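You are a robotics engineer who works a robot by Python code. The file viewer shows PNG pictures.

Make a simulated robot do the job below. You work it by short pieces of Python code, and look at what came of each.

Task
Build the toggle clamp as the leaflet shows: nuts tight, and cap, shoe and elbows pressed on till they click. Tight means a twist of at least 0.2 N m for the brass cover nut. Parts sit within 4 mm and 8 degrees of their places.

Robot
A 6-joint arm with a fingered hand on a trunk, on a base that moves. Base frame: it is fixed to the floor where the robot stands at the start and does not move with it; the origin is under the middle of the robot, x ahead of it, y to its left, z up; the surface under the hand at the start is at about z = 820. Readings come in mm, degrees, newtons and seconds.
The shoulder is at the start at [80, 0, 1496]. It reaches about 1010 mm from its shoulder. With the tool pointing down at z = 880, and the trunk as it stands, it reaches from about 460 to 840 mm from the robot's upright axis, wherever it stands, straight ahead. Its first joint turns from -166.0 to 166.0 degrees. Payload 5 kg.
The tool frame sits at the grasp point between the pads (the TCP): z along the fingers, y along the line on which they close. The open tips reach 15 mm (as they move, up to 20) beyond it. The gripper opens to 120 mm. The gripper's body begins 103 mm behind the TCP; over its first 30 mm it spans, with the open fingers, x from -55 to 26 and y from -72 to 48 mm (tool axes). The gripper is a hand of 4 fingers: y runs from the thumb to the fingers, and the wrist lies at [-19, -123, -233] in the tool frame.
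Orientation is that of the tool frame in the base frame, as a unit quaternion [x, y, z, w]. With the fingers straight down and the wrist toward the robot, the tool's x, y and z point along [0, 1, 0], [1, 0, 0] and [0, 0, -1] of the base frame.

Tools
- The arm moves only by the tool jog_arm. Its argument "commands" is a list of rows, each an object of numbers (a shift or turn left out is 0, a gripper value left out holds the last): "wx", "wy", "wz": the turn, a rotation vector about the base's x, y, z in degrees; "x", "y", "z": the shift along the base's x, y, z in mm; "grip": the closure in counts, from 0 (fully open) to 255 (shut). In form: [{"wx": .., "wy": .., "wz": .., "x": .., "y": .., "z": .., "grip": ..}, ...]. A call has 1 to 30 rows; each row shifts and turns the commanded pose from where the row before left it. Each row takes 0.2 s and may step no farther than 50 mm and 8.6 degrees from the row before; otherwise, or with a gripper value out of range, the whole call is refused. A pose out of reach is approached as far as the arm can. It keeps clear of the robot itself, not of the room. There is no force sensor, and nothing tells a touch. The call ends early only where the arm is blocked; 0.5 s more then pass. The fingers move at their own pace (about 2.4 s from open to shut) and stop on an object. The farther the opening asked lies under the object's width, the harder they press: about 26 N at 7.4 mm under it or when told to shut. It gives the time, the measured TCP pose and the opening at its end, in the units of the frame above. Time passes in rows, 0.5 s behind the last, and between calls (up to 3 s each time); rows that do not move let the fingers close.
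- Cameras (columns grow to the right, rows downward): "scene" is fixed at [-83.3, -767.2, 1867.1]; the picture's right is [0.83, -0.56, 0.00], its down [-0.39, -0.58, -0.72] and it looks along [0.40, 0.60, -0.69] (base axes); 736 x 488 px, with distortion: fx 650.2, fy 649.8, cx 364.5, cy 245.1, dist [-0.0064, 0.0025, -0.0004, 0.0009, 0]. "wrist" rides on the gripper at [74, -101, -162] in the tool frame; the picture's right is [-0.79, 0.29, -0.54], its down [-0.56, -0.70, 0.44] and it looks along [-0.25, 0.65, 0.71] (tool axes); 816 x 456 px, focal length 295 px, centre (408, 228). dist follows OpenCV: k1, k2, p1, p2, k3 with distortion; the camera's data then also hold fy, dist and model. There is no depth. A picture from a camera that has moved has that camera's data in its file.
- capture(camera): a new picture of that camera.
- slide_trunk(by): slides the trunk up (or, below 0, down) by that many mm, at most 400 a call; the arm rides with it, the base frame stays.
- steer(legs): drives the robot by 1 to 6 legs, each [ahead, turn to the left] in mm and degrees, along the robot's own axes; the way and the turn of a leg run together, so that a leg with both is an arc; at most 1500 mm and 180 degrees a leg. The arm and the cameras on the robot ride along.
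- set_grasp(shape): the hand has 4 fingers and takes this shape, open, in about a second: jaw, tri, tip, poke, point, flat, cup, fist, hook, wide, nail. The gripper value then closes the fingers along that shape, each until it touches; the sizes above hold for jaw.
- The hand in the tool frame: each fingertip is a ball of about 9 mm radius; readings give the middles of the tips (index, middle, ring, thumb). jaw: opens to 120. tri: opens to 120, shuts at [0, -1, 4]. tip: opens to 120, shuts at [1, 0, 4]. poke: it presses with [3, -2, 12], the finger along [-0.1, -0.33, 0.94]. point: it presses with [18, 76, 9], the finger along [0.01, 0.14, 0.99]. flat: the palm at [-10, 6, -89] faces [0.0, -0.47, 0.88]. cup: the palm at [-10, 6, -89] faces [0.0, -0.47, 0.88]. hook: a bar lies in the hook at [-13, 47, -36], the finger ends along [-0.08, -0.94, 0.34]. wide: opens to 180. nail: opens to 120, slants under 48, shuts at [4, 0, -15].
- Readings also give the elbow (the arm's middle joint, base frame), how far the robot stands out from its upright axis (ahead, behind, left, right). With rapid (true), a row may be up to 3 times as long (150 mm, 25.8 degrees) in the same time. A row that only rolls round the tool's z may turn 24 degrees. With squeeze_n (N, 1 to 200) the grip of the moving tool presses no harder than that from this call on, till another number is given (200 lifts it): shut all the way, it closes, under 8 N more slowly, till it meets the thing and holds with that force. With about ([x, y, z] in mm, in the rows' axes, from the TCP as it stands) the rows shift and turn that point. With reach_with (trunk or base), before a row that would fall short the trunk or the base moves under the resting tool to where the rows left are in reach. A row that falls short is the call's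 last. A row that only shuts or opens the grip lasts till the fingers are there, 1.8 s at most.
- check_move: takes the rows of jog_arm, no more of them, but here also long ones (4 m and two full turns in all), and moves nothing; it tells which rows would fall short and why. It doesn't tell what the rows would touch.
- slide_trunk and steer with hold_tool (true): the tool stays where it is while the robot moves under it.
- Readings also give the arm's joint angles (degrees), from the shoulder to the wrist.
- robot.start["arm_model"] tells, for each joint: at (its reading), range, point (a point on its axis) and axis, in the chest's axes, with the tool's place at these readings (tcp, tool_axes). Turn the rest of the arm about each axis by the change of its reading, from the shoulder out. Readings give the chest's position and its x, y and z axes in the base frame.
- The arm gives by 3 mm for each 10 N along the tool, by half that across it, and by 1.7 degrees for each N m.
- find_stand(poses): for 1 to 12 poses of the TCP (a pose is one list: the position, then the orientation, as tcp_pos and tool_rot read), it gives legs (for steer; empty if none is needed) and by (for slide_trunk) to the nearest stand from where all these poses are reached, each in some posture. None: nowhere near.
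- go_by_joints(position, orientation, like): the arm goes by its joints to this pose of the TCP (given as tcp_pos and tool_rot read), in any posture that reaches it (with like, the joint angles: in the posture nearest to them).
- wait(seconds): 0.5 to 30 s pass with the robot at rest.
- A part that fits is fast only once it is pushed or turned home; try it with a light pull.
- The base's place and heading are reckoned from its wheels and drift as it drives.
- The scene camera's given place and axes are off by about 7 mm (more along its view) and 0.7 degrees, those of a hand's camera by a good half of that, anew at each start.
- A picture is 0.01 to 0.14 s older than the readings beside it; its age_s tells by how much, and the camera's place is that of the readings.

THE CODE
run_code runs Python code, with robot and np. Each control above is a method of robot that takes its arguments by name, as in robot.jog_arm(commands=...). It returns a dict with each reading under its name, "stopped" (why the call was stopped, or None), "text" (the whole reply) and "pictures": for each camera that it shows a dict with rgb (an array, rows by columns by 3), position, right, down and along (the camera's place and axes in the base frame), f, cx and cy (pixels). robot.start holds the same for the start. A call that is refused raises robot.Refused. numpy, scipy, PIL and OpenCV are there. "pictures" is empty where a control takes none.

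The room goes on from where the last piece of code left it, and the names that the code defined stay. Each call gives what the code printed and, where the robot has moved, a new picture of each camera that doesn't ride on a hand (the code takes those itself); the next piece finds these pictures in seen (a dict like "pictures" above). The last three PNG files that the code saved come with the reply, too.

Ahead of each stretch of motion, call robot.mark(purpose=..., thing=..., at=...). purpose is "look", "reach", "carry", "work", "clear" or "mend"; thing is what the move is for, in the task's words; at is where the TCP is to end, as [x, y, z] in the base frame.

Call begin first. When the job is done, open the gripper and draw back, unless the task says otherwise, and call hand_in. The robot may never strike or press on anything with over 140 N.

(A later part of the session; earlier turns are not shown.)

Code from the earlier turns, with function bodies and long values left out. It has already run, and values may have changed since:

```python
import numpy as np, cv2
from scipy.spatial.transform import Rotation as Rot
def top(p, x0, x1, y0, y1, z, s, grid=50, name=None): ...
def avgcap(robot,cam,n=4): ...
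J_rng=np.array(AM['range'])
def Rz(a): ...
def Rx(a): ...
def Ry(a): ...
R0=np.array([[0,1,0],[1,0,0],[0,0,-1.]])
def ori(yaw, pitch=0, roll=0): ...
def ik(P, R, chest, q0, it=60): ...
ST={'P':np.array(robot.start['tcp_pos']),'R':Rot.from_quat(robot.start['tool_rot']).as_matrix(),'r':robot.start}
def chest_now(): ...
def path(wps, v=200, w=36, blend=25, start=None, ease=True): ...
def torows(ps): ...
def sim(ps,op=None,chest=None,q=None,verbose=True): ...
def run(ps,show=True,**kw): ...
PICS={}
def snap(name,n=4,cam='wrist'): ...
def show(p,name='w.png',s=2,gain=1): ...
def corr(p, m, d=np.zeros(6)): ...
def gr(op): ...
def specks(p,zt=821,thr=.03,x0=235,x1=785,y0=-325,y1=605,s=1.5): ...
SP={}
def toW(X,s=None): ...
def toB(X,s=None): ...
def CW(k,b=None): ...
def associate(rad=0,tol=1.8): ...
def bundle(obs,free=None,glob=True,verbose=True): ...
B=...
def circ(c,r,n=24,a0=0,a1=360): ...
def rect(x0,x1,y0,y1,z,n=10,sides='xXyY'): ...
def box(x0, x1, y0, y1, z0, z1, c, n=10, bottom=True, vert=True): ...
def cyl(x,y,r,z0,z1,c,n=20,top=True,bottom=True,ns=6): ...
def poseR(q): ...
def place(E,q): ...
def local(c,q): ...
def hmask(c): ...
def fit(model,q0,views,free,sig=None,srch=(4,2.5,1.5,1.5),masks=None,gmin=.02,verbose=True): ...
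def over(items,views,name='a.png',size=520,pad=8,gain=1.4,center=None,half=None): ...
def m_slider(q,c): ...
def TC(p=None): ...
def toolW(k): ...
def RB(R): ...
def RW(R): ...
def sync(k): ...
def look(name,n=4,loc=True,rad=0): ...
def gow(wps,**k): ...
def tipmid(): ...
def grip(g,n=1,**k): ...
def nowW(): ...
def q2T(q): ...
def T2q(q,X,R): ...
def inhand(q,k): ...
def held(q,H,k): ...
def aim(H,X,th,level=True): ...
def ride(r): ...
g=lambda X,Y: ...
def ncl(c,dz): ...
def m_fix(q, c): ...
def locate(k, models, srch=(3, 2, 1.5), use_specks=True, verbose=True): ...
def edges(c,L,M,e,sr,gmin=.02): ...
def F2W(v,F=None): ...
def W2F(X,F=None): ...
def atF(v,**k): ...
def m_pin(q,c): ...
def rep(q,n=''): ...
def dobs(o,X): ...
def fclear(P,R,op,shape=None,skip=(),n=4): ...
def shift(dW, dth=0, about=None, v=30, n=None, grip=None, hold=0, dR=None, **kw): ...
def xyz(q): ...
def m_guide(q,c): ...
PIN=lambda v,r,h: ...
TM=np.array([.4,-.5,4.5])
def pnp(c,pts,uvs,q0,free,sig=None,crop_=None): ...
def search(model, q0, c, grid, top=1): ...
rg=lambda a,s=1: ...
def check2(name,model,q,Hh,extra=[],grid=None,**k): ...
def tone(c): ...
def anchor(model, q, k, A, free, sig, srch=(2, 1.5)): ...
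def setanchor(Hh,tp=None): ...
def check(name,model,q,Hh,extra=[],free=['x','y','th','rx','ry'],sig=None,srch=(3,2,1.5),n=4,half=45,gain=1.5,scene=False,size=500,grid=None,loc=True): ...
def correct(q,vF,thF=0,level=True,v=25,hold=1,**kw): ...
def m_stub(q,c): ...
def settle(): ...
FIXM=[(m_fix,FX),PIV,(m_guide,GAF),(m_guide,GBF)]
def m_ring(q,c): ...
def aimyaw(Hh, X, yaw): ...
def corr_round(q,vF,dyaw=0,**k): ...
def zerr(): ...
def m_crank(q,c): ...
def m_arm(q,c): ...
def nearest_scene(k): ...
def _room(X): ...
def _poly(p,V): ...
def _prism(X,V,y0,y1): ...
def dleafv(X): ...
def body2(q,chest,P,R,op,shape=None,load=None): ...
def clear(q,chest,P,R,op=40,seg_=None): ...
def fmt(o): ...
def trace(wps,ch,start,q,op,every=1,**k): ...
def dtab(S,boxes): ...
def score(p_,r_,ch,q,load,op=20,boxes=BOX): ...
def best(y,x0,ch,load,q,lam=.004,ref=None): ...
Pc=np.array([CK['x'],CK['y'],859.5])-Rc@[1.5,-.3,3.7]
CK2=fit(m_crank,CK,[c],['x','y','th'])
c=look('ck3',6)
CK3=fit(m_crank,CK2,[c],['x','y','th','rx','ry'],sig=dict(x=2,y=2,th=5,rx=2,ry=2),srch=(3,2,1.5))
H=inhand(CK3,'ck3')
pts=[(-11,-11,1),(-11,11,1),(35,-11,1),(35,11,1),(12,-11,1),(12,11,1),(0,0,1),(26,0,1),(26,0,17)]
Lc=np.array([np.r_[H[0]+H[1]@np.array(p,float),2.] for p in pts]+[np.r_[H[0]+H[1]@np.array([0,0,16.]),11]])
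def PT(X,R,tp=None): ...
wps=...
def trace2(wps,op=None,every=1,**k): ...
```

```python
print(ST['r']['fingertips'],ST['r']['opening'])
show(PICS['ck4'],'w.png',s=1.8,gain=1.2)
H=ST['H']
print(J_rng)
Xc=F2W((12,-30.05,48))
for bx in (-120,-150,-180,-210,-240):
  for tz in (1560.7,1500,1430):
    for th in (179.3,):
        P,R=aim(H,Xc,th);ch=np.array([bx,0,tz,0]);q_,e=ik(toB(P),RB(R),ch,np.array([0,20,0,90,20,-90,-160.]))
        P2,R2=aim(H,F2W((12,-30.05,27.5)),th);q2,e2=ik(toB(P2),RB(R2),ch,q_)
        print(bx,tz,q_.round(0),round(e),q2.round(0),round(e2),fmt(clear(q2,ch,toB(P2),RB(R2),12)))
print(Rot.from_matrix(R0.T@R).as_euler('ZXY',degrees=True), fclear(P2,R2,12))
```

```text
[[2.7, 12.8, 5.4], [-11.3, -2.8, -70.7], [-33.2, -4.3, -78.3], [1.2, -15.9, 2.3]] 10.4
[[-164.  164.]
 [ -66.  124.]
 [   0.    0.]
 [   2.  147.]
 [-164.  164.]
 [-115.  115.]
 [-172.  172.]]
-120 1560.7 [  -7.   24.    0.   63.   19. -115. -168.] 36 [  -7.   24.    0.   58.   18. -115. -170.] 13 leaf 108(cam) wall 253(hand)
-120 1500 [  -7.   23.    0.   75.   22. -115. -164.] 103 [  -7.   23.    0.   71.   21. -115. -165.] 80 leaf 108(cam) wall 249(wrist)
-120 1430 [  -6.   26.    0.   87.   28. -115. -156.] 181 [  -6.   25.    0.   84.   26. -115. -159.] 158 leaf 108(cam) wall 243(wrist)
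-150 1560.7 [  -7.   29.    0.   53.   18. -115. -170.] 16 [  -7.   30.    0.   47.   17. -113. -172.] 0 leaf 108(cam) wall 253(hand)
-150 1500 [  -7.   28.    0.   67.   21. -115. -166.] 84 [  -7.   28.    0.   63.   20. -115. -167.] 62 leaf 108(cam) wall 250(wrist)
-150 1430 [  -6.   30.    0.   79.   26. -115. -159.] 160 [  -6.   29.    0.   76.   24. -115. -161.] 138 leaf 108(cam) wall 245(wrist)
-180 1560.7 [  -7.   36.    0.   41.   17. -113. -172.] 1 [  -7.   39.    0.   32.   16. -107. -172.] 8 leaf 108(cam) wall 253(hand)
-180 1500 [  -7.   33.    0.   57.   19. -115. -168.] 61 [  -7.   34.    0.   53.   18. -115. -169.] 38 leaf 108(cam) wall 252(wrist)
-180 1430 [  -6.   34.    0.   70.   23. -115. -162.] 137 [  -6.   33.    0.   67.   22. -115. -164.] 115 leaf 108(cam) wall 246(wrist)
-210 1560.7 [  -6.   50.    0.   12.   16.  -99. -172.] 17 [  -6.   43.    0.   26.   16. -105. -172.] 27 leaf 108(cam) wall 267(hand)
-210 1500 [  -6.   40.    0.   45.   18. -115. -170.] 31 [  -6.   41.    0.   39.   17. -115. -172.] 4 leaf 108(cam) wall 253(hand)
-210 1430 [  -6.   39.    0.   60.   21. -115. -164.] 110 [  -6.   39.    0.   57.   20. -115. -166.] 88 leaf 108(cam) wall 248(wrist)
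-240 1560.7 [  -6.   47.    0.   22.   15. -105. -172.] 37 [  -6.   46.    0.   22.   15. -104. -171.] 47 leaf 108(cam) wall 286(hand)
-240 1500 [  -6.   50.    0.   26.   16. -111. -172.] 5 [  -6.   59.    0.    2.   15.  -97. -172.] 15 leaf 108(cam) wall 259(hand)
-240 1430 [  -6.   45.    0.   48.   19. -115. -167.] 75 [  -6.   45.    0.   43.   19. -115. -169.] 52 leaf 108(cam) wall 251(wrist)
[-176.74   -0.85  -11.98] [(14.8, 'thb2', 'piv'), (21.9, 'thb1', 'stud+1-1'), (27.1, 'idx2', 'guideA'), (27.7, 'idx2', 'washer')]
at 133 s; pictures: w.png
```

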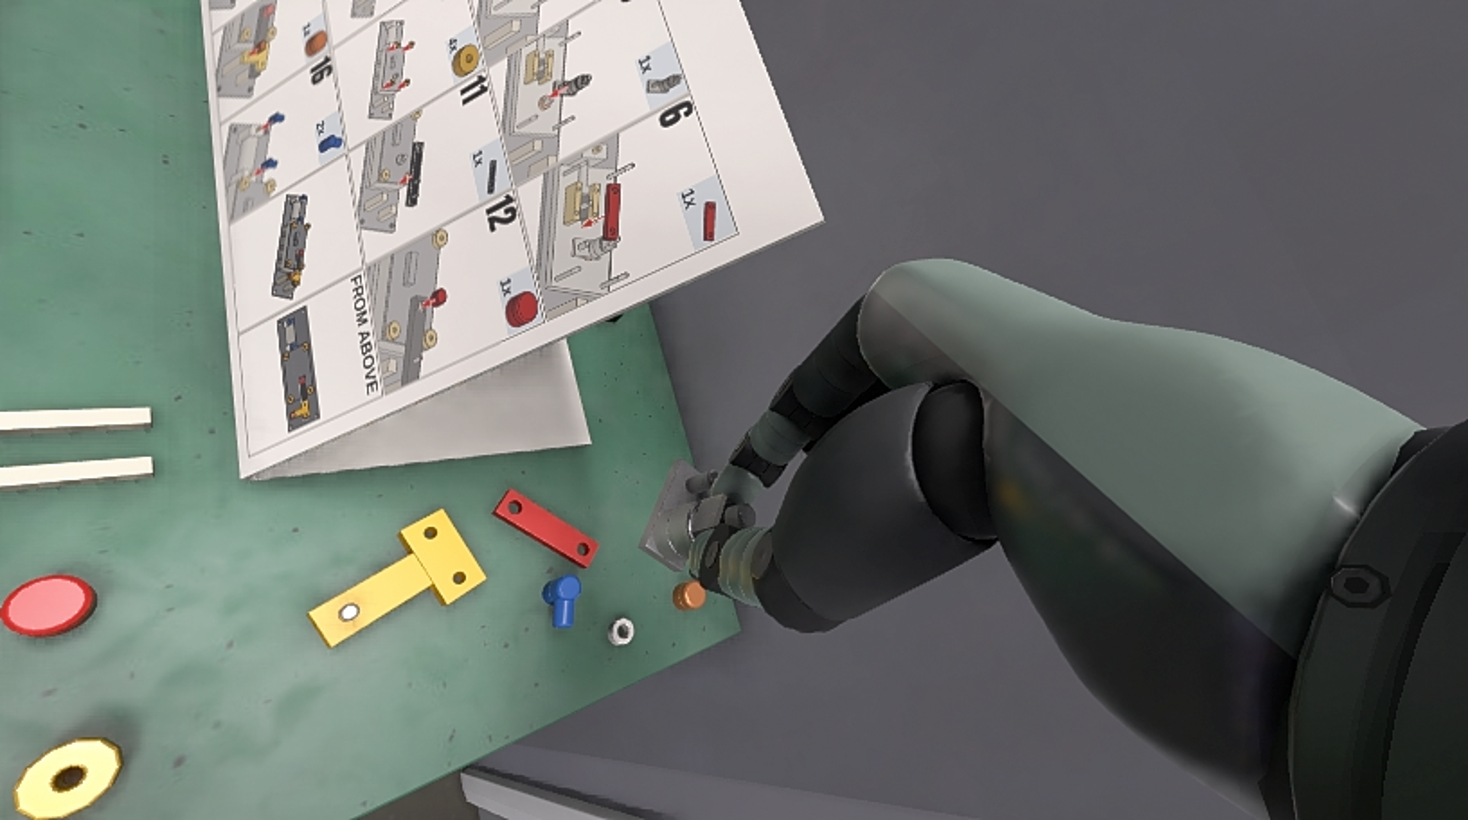

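```python
def ikfree(P,R,ch,q0):
    global J_rng
    old=J_rng;J_rng=old*1.3
    try: return ik(P,R,ch,q0)
    finally: J_rng=old
q0=np.array([0,30,0,50,20,-110,-160.])
for by in (0,-30,-60,-100):
  for bx in (-150,-165,-180,-195):
    o=[]
    for z in (62,46,27.5):
        P,R=aim(H,F2W((12,-30.05,z)),179.3);q_,e=ikfree(toB(P),RB(R),np.array([bx,by,1560.7,0]),q0);o.append('%s e%.0f'%(q_[[3,5,6]].round(1),e))
    print(bx,by,*o)
P,R=aim(H,F2W((12,-30.05,27.5)),179.3)
for dr in (-10,-5,0,5,10):
    R2=R@Ry(dr);q_,e=ikfree(toB(P),RB(R2),np.array([-175,0,1560.7,0]),q0);print(dr,q_.round(1))
print(ST['r']['text'])
```

```text
-150 0 [  56.7 -120.5 -169.1] e0 [  52.7 -117.4 -170.3] e0 [  47.4 -113.5 -171.7] e0
-165 0 [  51.5 -118.5 -170.1] e0 [  47.  -115.1 -171.3] e0 [  40.8 -110.8 -172.8] e0
-180 0 [  45.5 -116.  -171.2] e0 [  40.2 -112.3 -172.5] e0 [  32.2 -107.  -174.2] e0
-195 0 [  38.1 -112.8 -172.5] e0 [  31.  -108.2 -174. ] e0 [  11.9  -97.  -177.3] e0
-150 -30 [  55.2 -118.9 -166.1] e0 [  51.  -115.8 -167.4] e0 [  45.5 -111.8 -168.9] e0
-165 -30 [  49.8 -116.9 -167.3] e0 [  45.1 -113.5 -168.6] e0 [  38.6 -109.  -170.3] e0
-180 -30 [  43.5 -114.3 -168.6] e0 [  37.9 -110.4 -170. ] e0 [  29.  -104.7 -172. ] e0
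-195 -30 [  35.6 -110.9 -170.1] e0 [  27.5 -105.7 -171.9] e0 [  20.3 -100.5 -173.5] e4
-150 -60 [  53.1 -117.  -163.4] e0 [  48.8 -113.8 -164.8] e0 [  42.9 -109.7 -166.5] e0
-165 -60 [  47.4 -114.9 -164.7] e0 [  42.5 -111.4 -166.2] e0 [  35.3 -106.6 -168.1] e0
-180 -60 [  40.7 -112.2 -166.2] e0 [  34.5 -108.  -167.9] e0 [  23.2 -101.1 -170.4] e0
-195 -60 [  31.8 -108.3 -168.1] e0 [  20.9 -101.7 -170.5] e0 [  20.9 -100.5 -171. ] e9
-150 -100 [  49.2 -114.  -160.2] e0 [  44.5 -110.7 -161.8] e0 [  37.7 -106.2 -163.8] e0
-165 -100 [  43.  -111.7 -161.8] e0 [  37.2 -107.8 -163.5] e0 [  28. -102. -166.] e0
-180 -100 [  35.1 -108.4 -163.7] e0 [  26.8 -103.3 -165.9] e0 [  21.7  -99.3 -167.4] e4
-195 -100 [  22.4 -102.7 -166.5] e0 [  15.3  -98.1 -168.3] e35 [  11.1  -94.5 -169.7] e19
-10 [  -2.9   36.5    0.    35.    22.5 -108.3 -181. ]
-5 [  -4.8   36.5    0.    35.8   19.6 -108.6 -177.2]
0 [  -6.8   37.1    0.    35.4   16.6 -108.4 -173.7]
5 [  -8.7   38.1    0.    33.8   13.6 -107.9 -170.2]
10 [ -10.6   39.8    0.    30.5   10.5 -106.8 -166.9]
t: 133.2
tcp_pos: [622.0, -241.0, 1015.3]
tool_rot: [0.382, 0.922, -0.023, 0.065]
opening: 10.4
shape: tip
fingertips: [[2.7, 12.8, 5.4], [-11.3, -2.8, -70.7], [-33.2, -4.3, -78.3], [1.2, -15.9, 2.3]]
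joint angles: [39.6, 18.1, 0.0, 89.0, 36.6, -94.1, -80.4]
elbow: [266.1, -102.7, 1185.2]
joints allow a turn about the tool's z of: [180.0, -50.0]
trunk travel left (down, up): [-840.0, 0.0]
robot x, y, heading: [59.5, -5.3, 0.1]
stands out: [620.0, 296.0, 338.0, 383.0]
chest position: [60.9, -1.5, 1560.7]
chest axes: [[1.0, -0.0012, -0.0003], [0.0012, 1.0, 0.0003], [0.0003, -0.0003, 1.0]]
at 133 s; pictures: none, as the robot has not moved
```

```python
import copy
robot.mark(purpose='carry',thing='crank',at=[368.,106.,900.])
r=robot.steer(legs=[[-238,0]]);ride(r)
ST['seg']=3;B['seg'][3]=np.array(B['seg'][2]).copy()
print(ST['P'],chest_now())
def CKP(vF,th,dp=0):
    X=F2W(vF);P,R=aim(H,X,th);tp=P+R@TM;R2=R@Rx(dp);return (tp-R2@TM,R2)
wps=[CKP((14,-230,140),95,3),CKP((12,-100,105),135,5),CKP((12,-36,72),162,4),CKP((12,-30,52),172,0)]
ps=trace2(wps,v=[200,180,120,50],w=40)
print(robot.check_move(commands=torows(ps)[:30])['text'][:400])
```

```text
t 135.7 tcp [ 383.2 -239.  1015. ] err [0. 0. 0.] [0. 0. 0.] open 10.3 q [39.6, 18.1, 0.0, 89.0, 36.5, -94.2, -80.4] chest [-178.8, 0.7, 1559.9]  
[-181.9, 1.1, 0.2]
[ 383.2 -239.  1015. ] [-178.8     0.7  1559.9    -0.04]
0 [ 385. -230. 1014.] [ 39.  18.   0.  89.  37. -95. -82.] e0 leaf 151(load) wall 340(hand) loadmin z 974 y -242..-193
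1 [ 383. -208. 1012.] [ 37.  17.   0.  89.  38. -98. -87.] e0 leaf 147(load) wall 345(hand) loadmin z 972 y -221..-170
2 [ 380. -184. 1010.] [  35.   17.    0.   90.   39. -100.  -92.] e0 leaf 149(load) wall 350(fing) loadmin z 970 y -196..-146
3 [ 377. -159. 1008.] [  33.   17.    0.   90.   39. -103.  -97.] e0 leaf 154(load) wall 356(fing) loadmin z 968 y -172..-121
4 [ 374. -135. 1006.] [  30.   16.    0.   90.   39. -106. -101.] e0 leaf 159(load) wall 362(fing) loadmin z 967 y -148..-99
5 [ 371. -111. 1004.] [  28.   16.    0.   90.   39. -108. -106.] e0 leaf 163(load) wall 368(fing) loadmin z 965 y -122..-76
6 [ 370.  -85. 1000.] [  25.   16.    0.   90.   38. -110. -110.] e0 leaf 162(load) wall 375(fing) loadmin z 961 y -99..-50
7 [369. -59. 994.] [  21.   17.    0.   88.   38. -112. -115.] e0 leaf 158(load) wall 376(hand) loadmin z 954 y -74..-24
8 [369. -33. 986.] [  17.   17.    0.   86.   36. -113. -120.] e0 leaf 154(load) wall 364(wrist) loadmin z 947 y -49..2
9 [368.  -6. 979.] [  14.   18.    0.   84.   35. -114. -125.] e0 leaf 150(load) wall 349(hand) loadmin z 939 y -24..27
10 [368.  20. 972.] [  10.   19.    0.   81.   34. -115. -129.] e0 leaf 147(load) wall 336(hand) loadmin z 932 y 2..51
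11 [368.  43. 964.] [   6.   20.    0.   78.   32. -115. -135.] e3 leaf 143(load) wall 322(hand) loadmin z 924 y 25..72
12 [368.  63. 955.] [   3.   22.    0.   74.   30. -115. -141.] e6 leaf 139(load) wall 309(hand) loadmin z 915 y 45..89
13 [368.  81. 945.] [   0.   24.    0.   69.   28. -115. -147.] e6 leaf 134(load) wall 297(hand) loadmin z 905 y 63..103
14 [368.  97. 936.] [  -3.   26.    0.   63.   26. -115. -153.] e5 leaf 131(load) wall 285(hand) loadmin z 896 y 80..116
15 [368. 104. 926.] [  -4.   29.    0.   57.   24. -115. -159.] e2 leaf 127(load) wall 273(hand) loadmin z 887 y 89..120
16 [368. 106. 918.] [  -5.   32.    0.   49.   22. -114. -164.] e0 leaf 125(load) wall 262(hand) loadmin z 878 y 92..121
17 [368. 107. 915.] [  -5.   34.    0.   46.   21. -114. -165.] e0 leaf 124(load) wall 258(hand) loadmin z 875 y 93..121
would fall short: row 13, 15, 17 (row 13: joint 5 at its end (1 is at the shoulder); short by 20.0 mm and 8.0 degrees; another posture of the arm reaches the last pose; with reach_with the robot looks for a place from which the rows are in reach)
fingertips at the last pose, as now bent (base frame): [[352.0, 108.0, 910.0], [368.0, 102.0, 986.0], [374.0, 121.0, 998.0], [382.0, 103.0, 912.0]]
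at 136 s; pictures: scene
```

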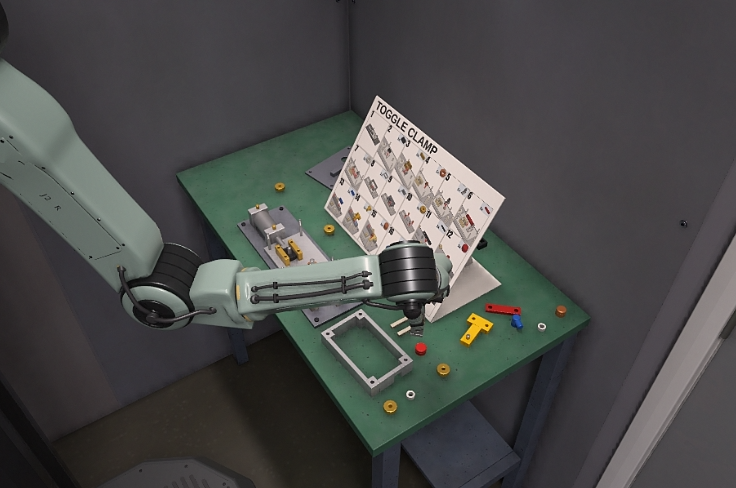

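```python
c=look('ck5',6,rad=12);show(PICS['ck5'],'w.png',s=1.8,gain=1.2)
c=look('ck5',6,rad=4)
for dp in [(8,10,7)]:
    wps=[CKP((14,-230,135),85,dp[0]),CKP((12,-100,98),122,dp[1]),CKP((12,-38,70),150,dp[2]),CKP((12,-30,50),170,1)]
    ps=trace2(wps,v=[200,180,120,50],w=40)
    print(robot.check_move(commands=torows(ps)[:30])['text'][:300])
```

```text
obs {'ck5': 68} rms 0.58
  ck5 [ 0.27 -0.15 -0.28 -0.01  0.   -0.01]
 seg 3 [ 1.91 -0.37  0.33  0.04]
obs {'ck5': 69} rms 0.58
  ck5 [ 0.25 -0.14 -0.26 -0.    0.01 -0.01]
 seg 3 [ 1.89 -0.36  0.31  0.04]
0 [ 384. -230. 1014.] [ 39.  18.   0.  90.  37. -95. -82.] e0 leaf 152(load) wall 341(hand) loadmin z 973 y -241..-191
1 [ 382. -204. 1011.] [ 36.  16.   0.  91.  36. -97. -85.] e0 leaf 147(load) wall 345(hand) loadmin z 971 y -217..-166
2 [ 378. -174. 1007.] [ 33.  15.   0.  93.  36. -99. -89.] e0 leaf 147(load) wall 351(hand) loadmin z 967 y -187..-136
3 [ 375. -144. 1004.] [  30.   14.    0.   94.   35. -101.  -93.] e0 leaf 151(load) wall 357(fing) loadmin z 963 y -158..-107
4 [ 372. -114. 1000.] [  26.   13.    0.   96.   34. -102.  -97.] e0 leaf 155(load) wall 363(fing) loadmin z 958 y -128..-79
5 [370. -85. 995.] [  22.   12.    0.   96.   33. -104. -101.] e0 leaf 158(load) wall 369(fing) loadmin z 952 y -99..-52
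6 [369. -57. 987.] [  19.   12.    0.   95.   33. -105. -105.] e0 leaf 157(load) wall 374(fing) loadmin z 945 y -72..-25
7 [369. -30. 980.] [  15.   13.    0.   93.   32. -106. -110.] e0 leaf 152(load) wall 379(fing) loadmin z 937 y -47..3
8 [369.  -2. 972.] [  12.   13.    0.   91.   32. -107. -114.] e0 leaf 147(load) wall 377(hand) loadmin z 928 y -20..31
9 [368.  25. 964.] [   8.   14.    0.   88.   31. -107. -119.] e0 leaf 143(load) wall 367(hand) loadmin z 921 y 6..57
10 [368.  46. 957.] [   5.   16.    0.   85.   31. -108. -124.] e0 leaf 138(load) wall 355(hand) loadmin z 913 y 27..77
11 [368.  63. 949.] [   3.   17.    0.   81.   30. -109. -129.] e0 leaf 135(load) wall 341(hand) loadmin z 906 y 44..93
12 [368.  79. 942.] [   1.   19.    0.   77.   30. -110. -135.] e0 leaf 131(load) wall 328(hand) loadmin z 899 y 61..107
13 [368.  94. 934.] [  -1.   22.    0.   72.   28. -111. -141.] e0 leaf 128(load) wall 314(hand) loadmin z 892 y 77..120
14 [368. 101. 927.] [  -3.   24.    0.   66.   27. -112. -148.] e0 leaf 125(load) wall 298(hand) loadmin z 886 y 85..124
15 [368. 104. 920.] [  -4.   28.    0.   58.   25. -113. -155.] e0 leaf 123(load) wall 282(hand) loadmin z 881 y 90..124
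16 [368. 107. 915.] [  -5.   31.    0.   51.   23. -113. -161.] e0 leaf 123(load) wall 269(hand) loadmin z 875 y 93..124
17 [368. 107. 913.] [  -5.   32.    0.   49.   22. -113. -163.] e0 leaf 123(load) wall 264(hand) loadmin z 872 y 94..123
every row is in reach
fingertips at the last pose, as now bent (base frame): [[353.0, 110.0, 907.0], [368.0, 103.0, 983.0], [374.0, 122.0, 996.0], [383.0, 104.0, 910.0]]
at 136 s; pictures: scene, w.png
```

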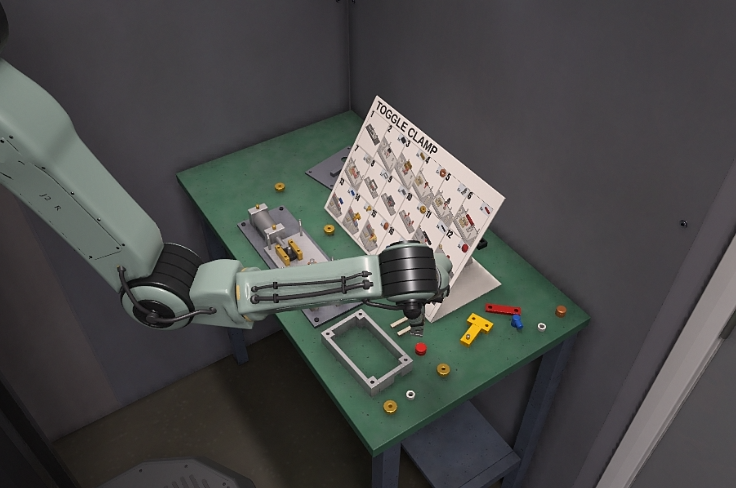

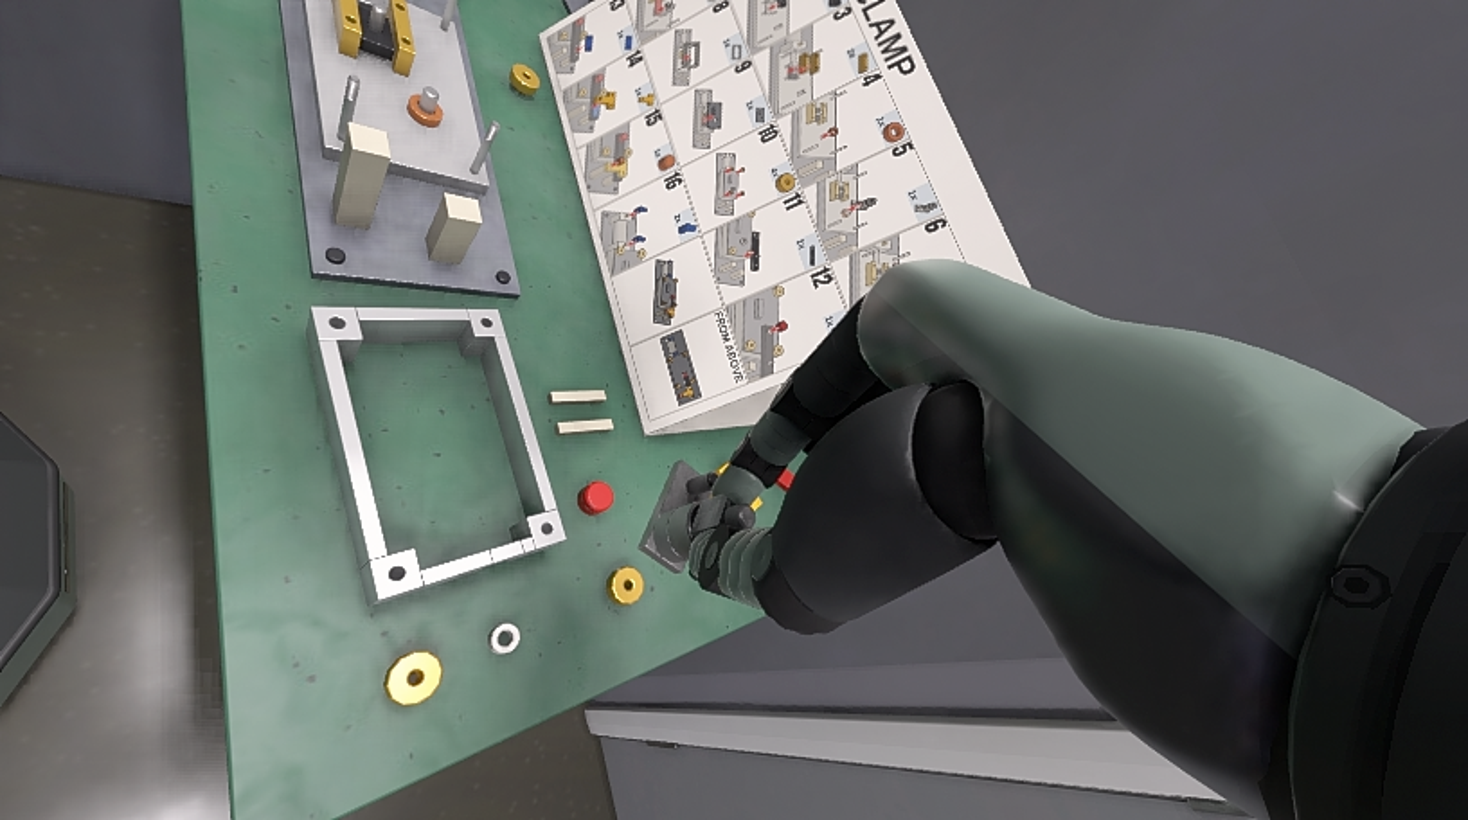

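```python
robot.mark(purpose='carry',thing='crank',at=[float(v) for v in toB(CKP((12,-30.05,27.5),179.3)[0])])
ST['load']=np.array([np.r_[H[0]+H[1]@np.array(p,float),2.] for p in pts])
gow(wps,v=[200,180,120,50],w=40,hold=2)
WS=atF((12,-30.05,20),R=11,H=7.5,r=5.3)
q=check('ck6',m_crank,CK3,H,half=70,size=600,gain=1.6,scene=True)
show(PICS['ck6'],'w.png',s=1.8,gain=1.2)
```

```text
sim rows 20 ikerr 0.0 {'leaf': (120, 'load', 19), 'wall': (264, 'hand', 19), 'table': (160, 'hand', 17), 'q2': (37, 'col', 5)} q [  -5.13   32.32    0.     48.54   21.79 -112.92 -163.38]
t 139.9 tcp [365.3 107.6 912.5] err [-0.59 -0.2   0.13] [ 0.29 -0.03 -0.03] open 9.7 q [-5.1, 32.2, 0.0, 48.9, 21.9, -113.0, -163.4] chest [-179.2, 0.8, 1559.9]  
locate ck6 [ 0.96  1.   -0.05  0.05 -0.08 -0.07] n 414 31 rms 0.63
held F [ 13.81 -29.48  50.77] th 170.5 rx -0.1 ry 1.1
x=370.50(0.05) y=105.98(0.09) th=168.66(0.22) rx=0.57(0.22) ry=1.62(0.16) n [135] rms 0.96
seen F [ 14.33 -29.71  50.83] th 169.4 rx 0.5 ry 1.6
inhand [10.06 -1.87 39.28]
at 140 s; pictures: scene, a.png, w.png
```

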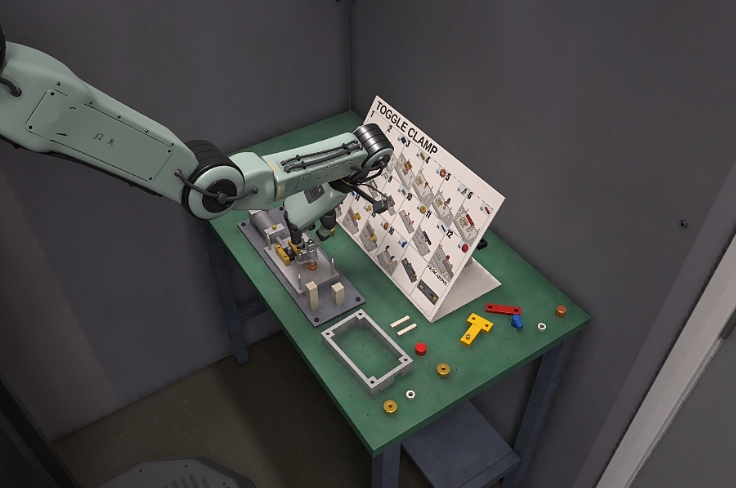

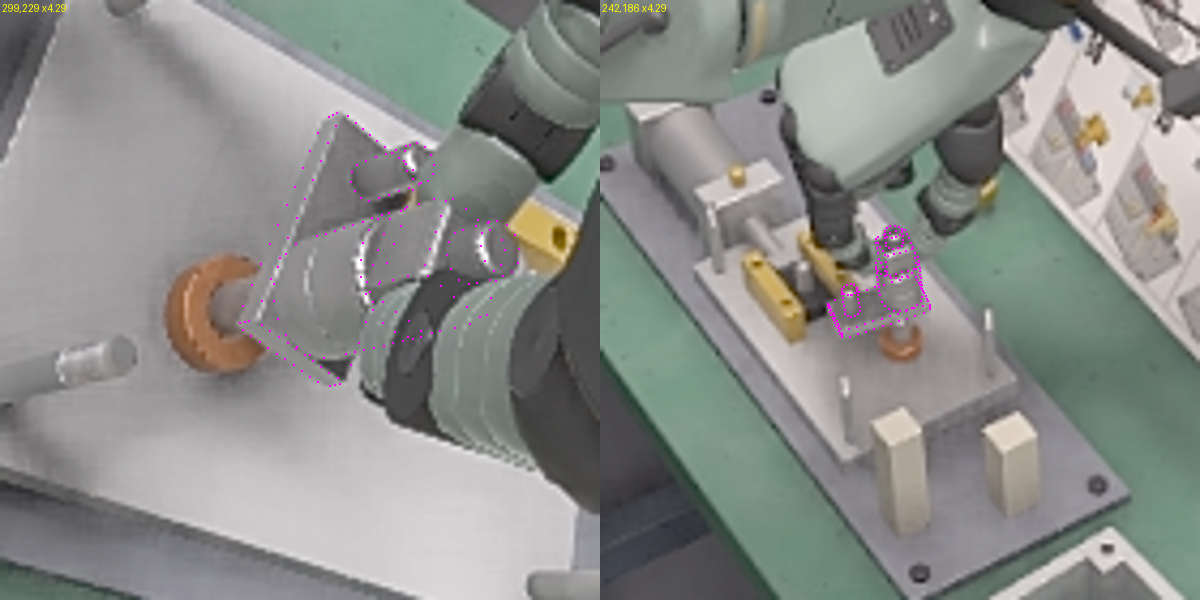

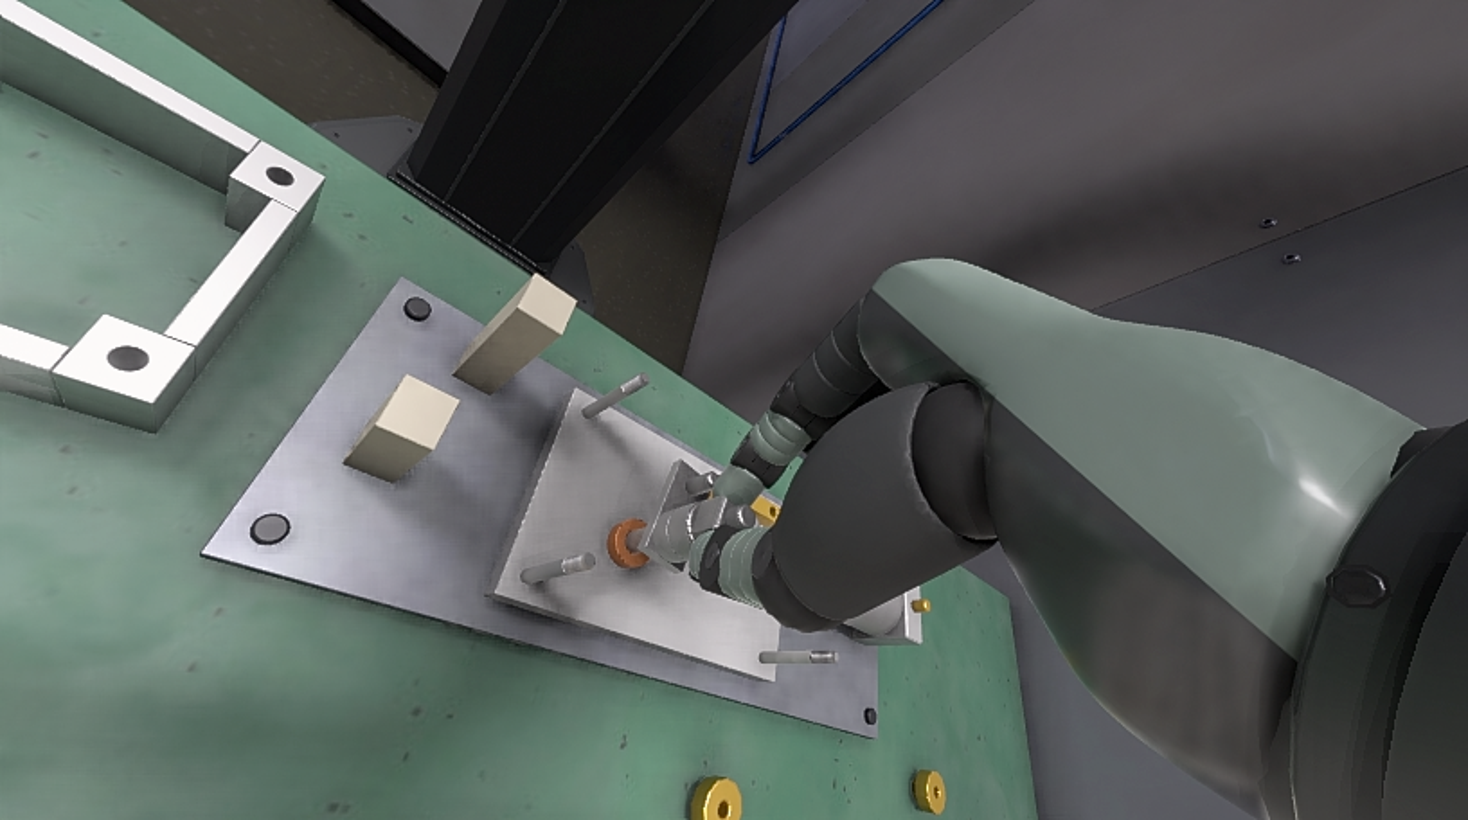

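```python
H=ST['H']
correct(q,(12,-30.05,44.2),thF=173,hold=2)
q=check('ck7',m_crank,CK3,H,half=60,size=600,gain=1.6,scene=True);print(ST['r']['fingertips'])
```

```text
t 140.9 tcp [363.4 107.2 906.3] err [-1.11  0.37  0.48] [ 0.15  0.03 -0.01] open 9.7 q [-5.4, 35.0, 0.0, 41.9, 20.5, -111.8, -167.9] chest [-179.2, 0.5, 1560.2]  
locate ck7 [ 0.43  0.62  1.45  0.07 -0.05 -0.02] n 419 25 rms 0.60
held F [ 11.03 -29.15  43.24] th 173.1 rx 0.0 ry -0.1
x=367.63(0.05) y=106.48(0.09) th=173.09(0.19) rx=0.14(0.20) ry=0.27(0.15) n [135] rms 0.91
seen F [ 11.39 -29.31  43.25] th 173.9 rx 0.3 ry 0.3
inhand [10.16 -2.26 39.24]
[[1.7, 12.8, 4.9], [-11.3, -2.8, -70.7], [-33.2, -4.3, -78.3], [0.7, -16.3, 4.5]]
at 141 s; pictures: scene, a.png
```

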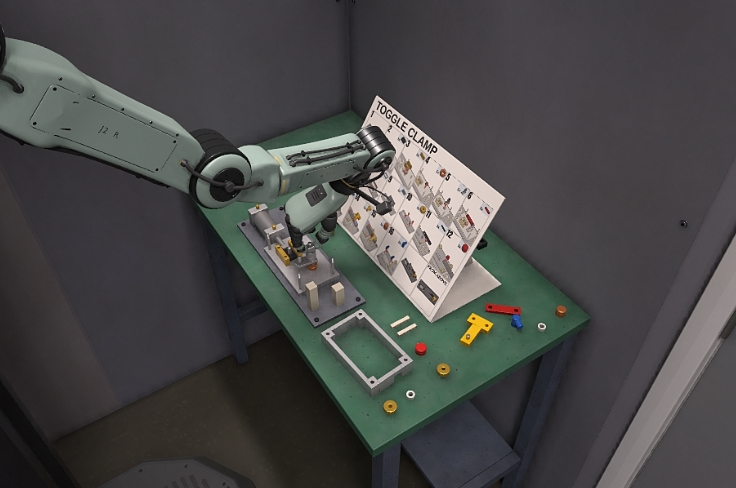

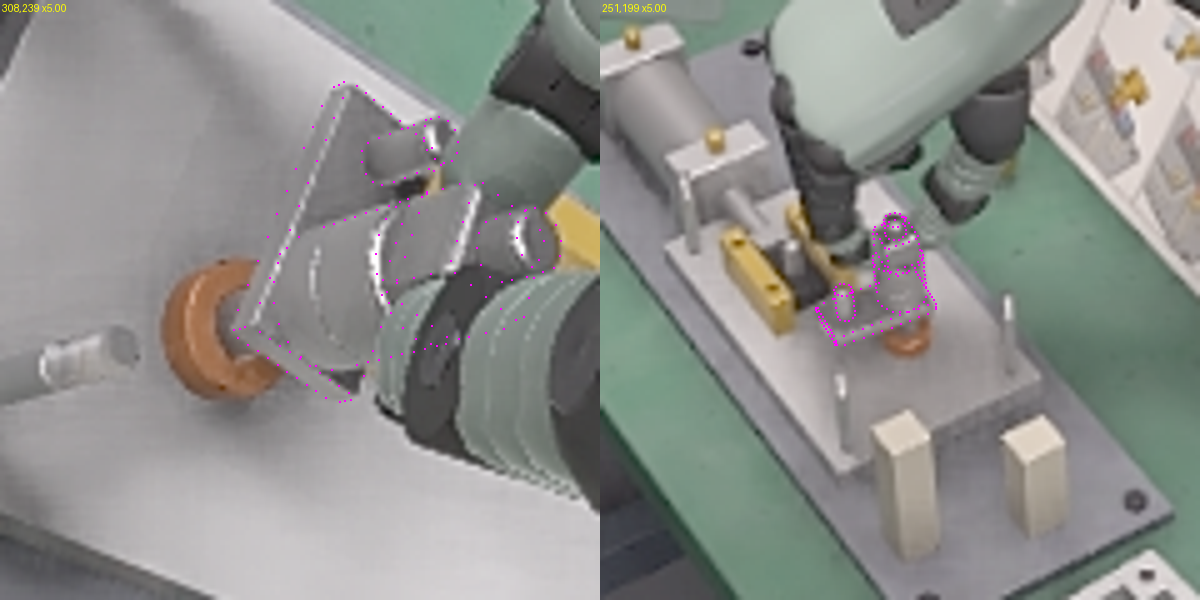

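```python
H=ST['H']
d=F2W((12,-30.05,43.25))-xyz(q);d[2]=0
P0=ST['P'].copy();R_=ST['R']
run([(P0+d*.9,R_,None),(P0+d*.9+[0,0,-1],R_,None),(P0+d*.9+[0,0,-2.8],R_,None),(P0+d*.9+[0,0,-5],R_,None),(P0+d*.9+[0,0,-5],R_,None)])
print(zerr())
q=check('ck8',m_crank,CK3,H,half=60,size=600,gain=1.6,scene=True);print(ST['r']['fingertips'])
```

```text
t 142.0 tcp [364.  105.5 901.1] err [-1.06 -0.66  0.28] [ 0.07  0.11 -0.  ] open 9.7 q [-5.3, 35.7, 0.0, 39.7, 20.2, -110.4, -168.5] chest [-178.8, 0.5, 1560.2]  
0.2839140657702046
locate ck8 [ 0.71 -0.77 -0.19  0.1  -0.03 -0.  ] n 415 25 rms 0.64
held F [ 12.27 -30.85  38.48] th 173.8 rx 0.3 ry 0.2
x=368.30(0.05) y=105.12(0.09) th=173.18(0.20) rx=-0.24(0.20) ry=-0.19(0.15) n [137] rms 0.94
seen F [ 12.08 -30.54  38.44] th 173.8 rx -0.5 ry -0.3
inhand [ 9.9  -2.03 39.35]
[[1.7, 12.8, 4.9], [-11.3, -2.8, -70.7], [-33.2, -4.3, -78.3], [0.7, -16.3, 4.5]]
at 142 s; pictures: scene, a.png
```

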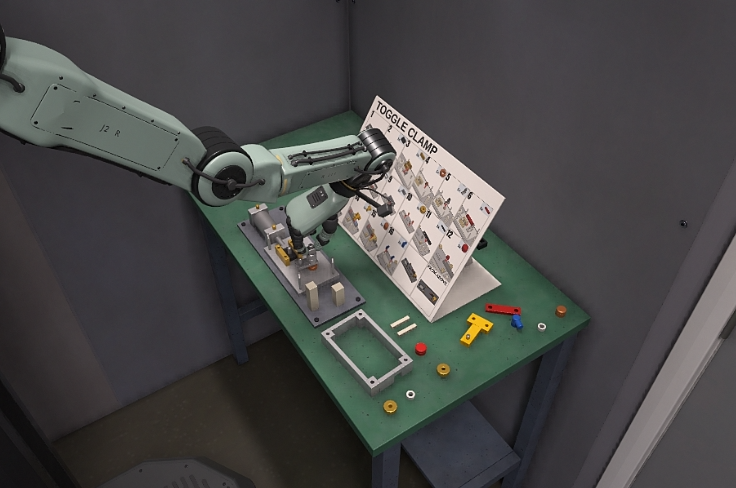

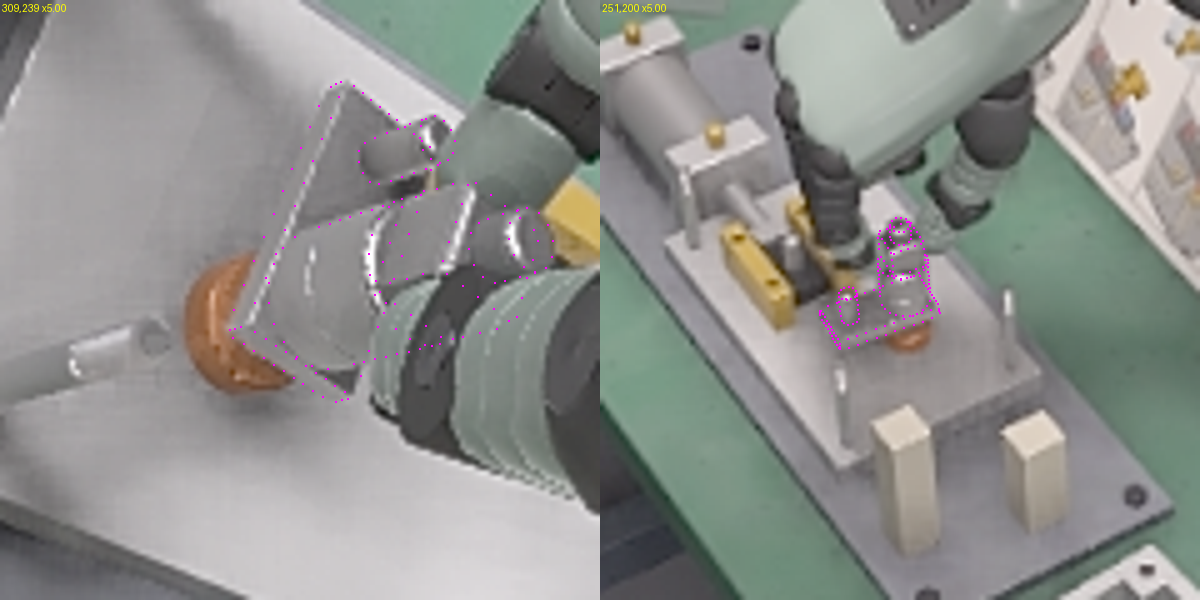

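```python
H=ST['H']
Pw,Rw=nowW();X=xyz(q)+[0,0.3,0];tp=tipmid()
def pz(dz,dth,dr):
    dR=Rz(dth);P=X+dR@(Pw-X)+[0,0.3,dz];R=dR@Rw;R2=R@Ry(dr);return (toB(P+R@tp-R2@tp),RB(R2),None)
ps=[pz(-3,0,0),pz(-6.5,0.5,0.3),pz(-9,2,2.5),pz(-10.3,4,5),pz(-11,5.5,7),pz(-11.2,6.2,8),pz(-11.2,6.2,8)]
sim(ps);t=robot.check_move(commands=torows(ps))['text'];print(t[:200])
assert t.startswith('every row')
robot.mark(purpose='carry',thing='crank',at=[float(v) for v in ps[-1][0]])
run(ps);print(zerr())
p=snap('ck9',6);p['seg']=ST['seg'];SP['ck9']=specks(CW('ck9'),B['tz'],thr=.02);c=locate('ck9',FIXM);SP.pop('ck9')
q0=dict(CK3,**atF((12,-30.05,27.5),th=179.3,rx=0,ry=0))
q=fit(m_crank,q0,[c],['x','y','z','th','rx','ry'],sig=dict(x=.4,y=.4,z=2,th=5,rx=2,ry=2),srch=(3,2,1.5));rep(q)
over([(m_crank,q)],[c,corr(avgcap(robot,'scene',8),B['scene'])],size=600,gain=1.6,half=60)
```

```text
sim rows 7 ikerr 0.0 {'leaf': (107, 'wrist', 5), 'wall': (249, 'wrist', 5), 'table': (141, 'hand', 6), 'q2': (61, 'col', 0)} q [  -9.72   41.78    0.     26.35   11.76 -105.06 -169.48]
every row is in reach
fingertips at the last pose, as now bent (base frame): [[352.0, 106.0, 885.0], [370.0, 112.0, 960.0], [373.0, 133.0, 970.0], [382.0, 106.0, 885.0]]
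t 143.9 tcp [365.4 106.9 890.7] err [ 0.33 -0.08  1.15] [ 0.3   0.03 -0.02] open 10.0 q [-9.7, 41.1, 0.0, 28.0, 12.0, -105.9, -169.5] chest [-179.4, 0.4, 1560.2]  
1.1531914854856495
locate ck9 [-0.56 -0.34  0.49 -0.07 -0.07 -0.08] n 485 31 rms 0.59
x=368.58(0.20) y=105.65(0.16) z=850.60(0.36) th=179.38(0.19) rx=0.93(0.22) ry=0.85(0.15) n [127] rms 0.80
 F [ 12.36 -30.07  28.49] th 180.1 rx 0.9 ry 0.8
at 144 s; pictures: scene, a.png
```

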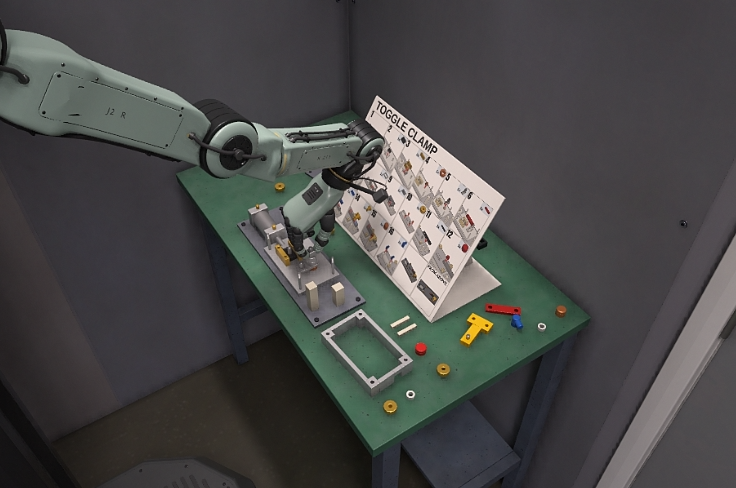

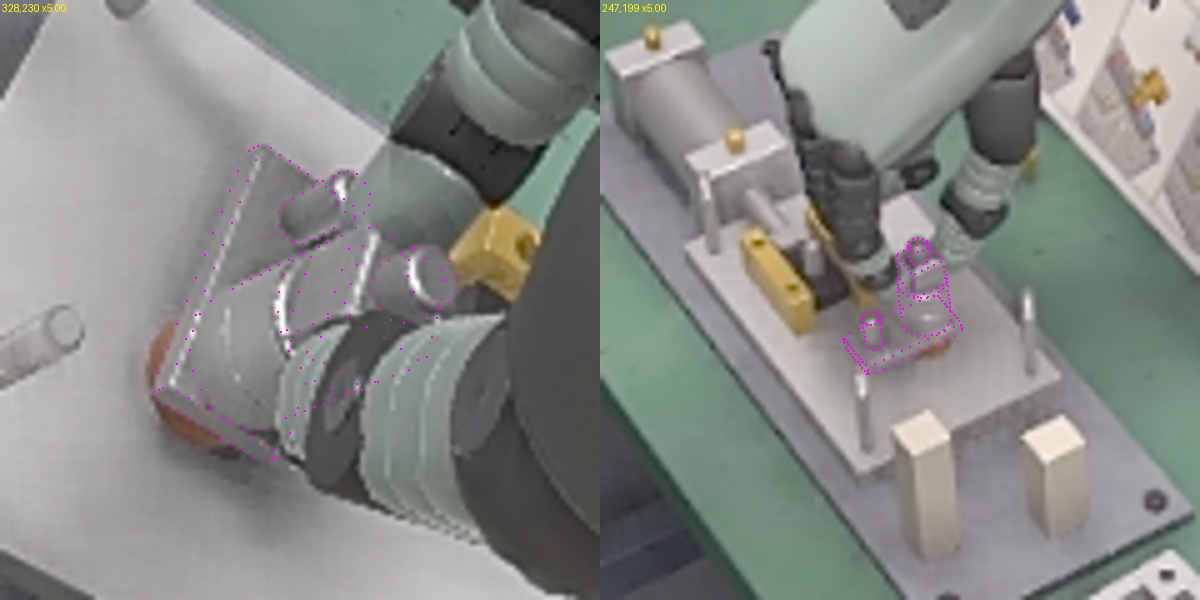

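```python
robot.mark(purpose='clear',thing='crank',at=[float(v) for v in ST['P']])
grip(gr(32));ST['load']=None
p=snap('ck10',6);p['seg']=ST['seg'];SP['ck10']=specks(CW('ck10'),B['tz'],thr=.02);c=locate('ck10',FIXM);SP.pop('ck10')
q=fit(m_crank,q0,[c],['x','y','z','th','rx','ry'],sig=dict(x=.4,y=.4,z=2,th=5,rx=2,ry=2),srch=(3,2,1.5));rep(q);CKF=q
over([(m_crank,q)],[c,corr(avgcap(robot,'scene',8),B['scene'])],size=600,gain=1.6,half=60)
SP['ck4']=specks(CW('ck4'),B['tz'],thr=.02);bundle(associate(0,1.8),free=['ck4'],glob=False)
top(CW('ck4'),480,790,-330,-130,828,4.5,name='t.png')
```

```text
t 145.5 tcp [364.3 107.1 890.3] err [-0.77  0.12  0.75] [ 0.3   0.03 -0.02] open 32.6 q [-9.6, 41.1, 0.0, 27.8, 12.0, -105.7, -169.5] chest [-179.0, 0.6, 1560.2]  
tips [0.8, 24.7, 5.2] [0.1, -25.1, 2.7]
locate ck10 [-0.13 -0.43  1.66 -0.05 -0.07 -0.1 ] n 503 30 rms 0.61
x=368.63(0.19) y=105.67(0.15) z=850.63(0.32) th=179.78(0.19) rx=-0.20(0.16) ry=0.44(0.11) n [165] rms 0.93
 F [ 12.42 -30.05  28.53] th 180.5 rx -0.2 ry 0.4
obs {'ck4': 64} rms 0.58
  ck4 [ 0.13 -0.58 -0.23  0.01 -0.01 -0.03]
 seg 2 [ 2.19  1.12 -0.17  0.1 ]
at 146 s; pictures: scene, a.png, t.png
```

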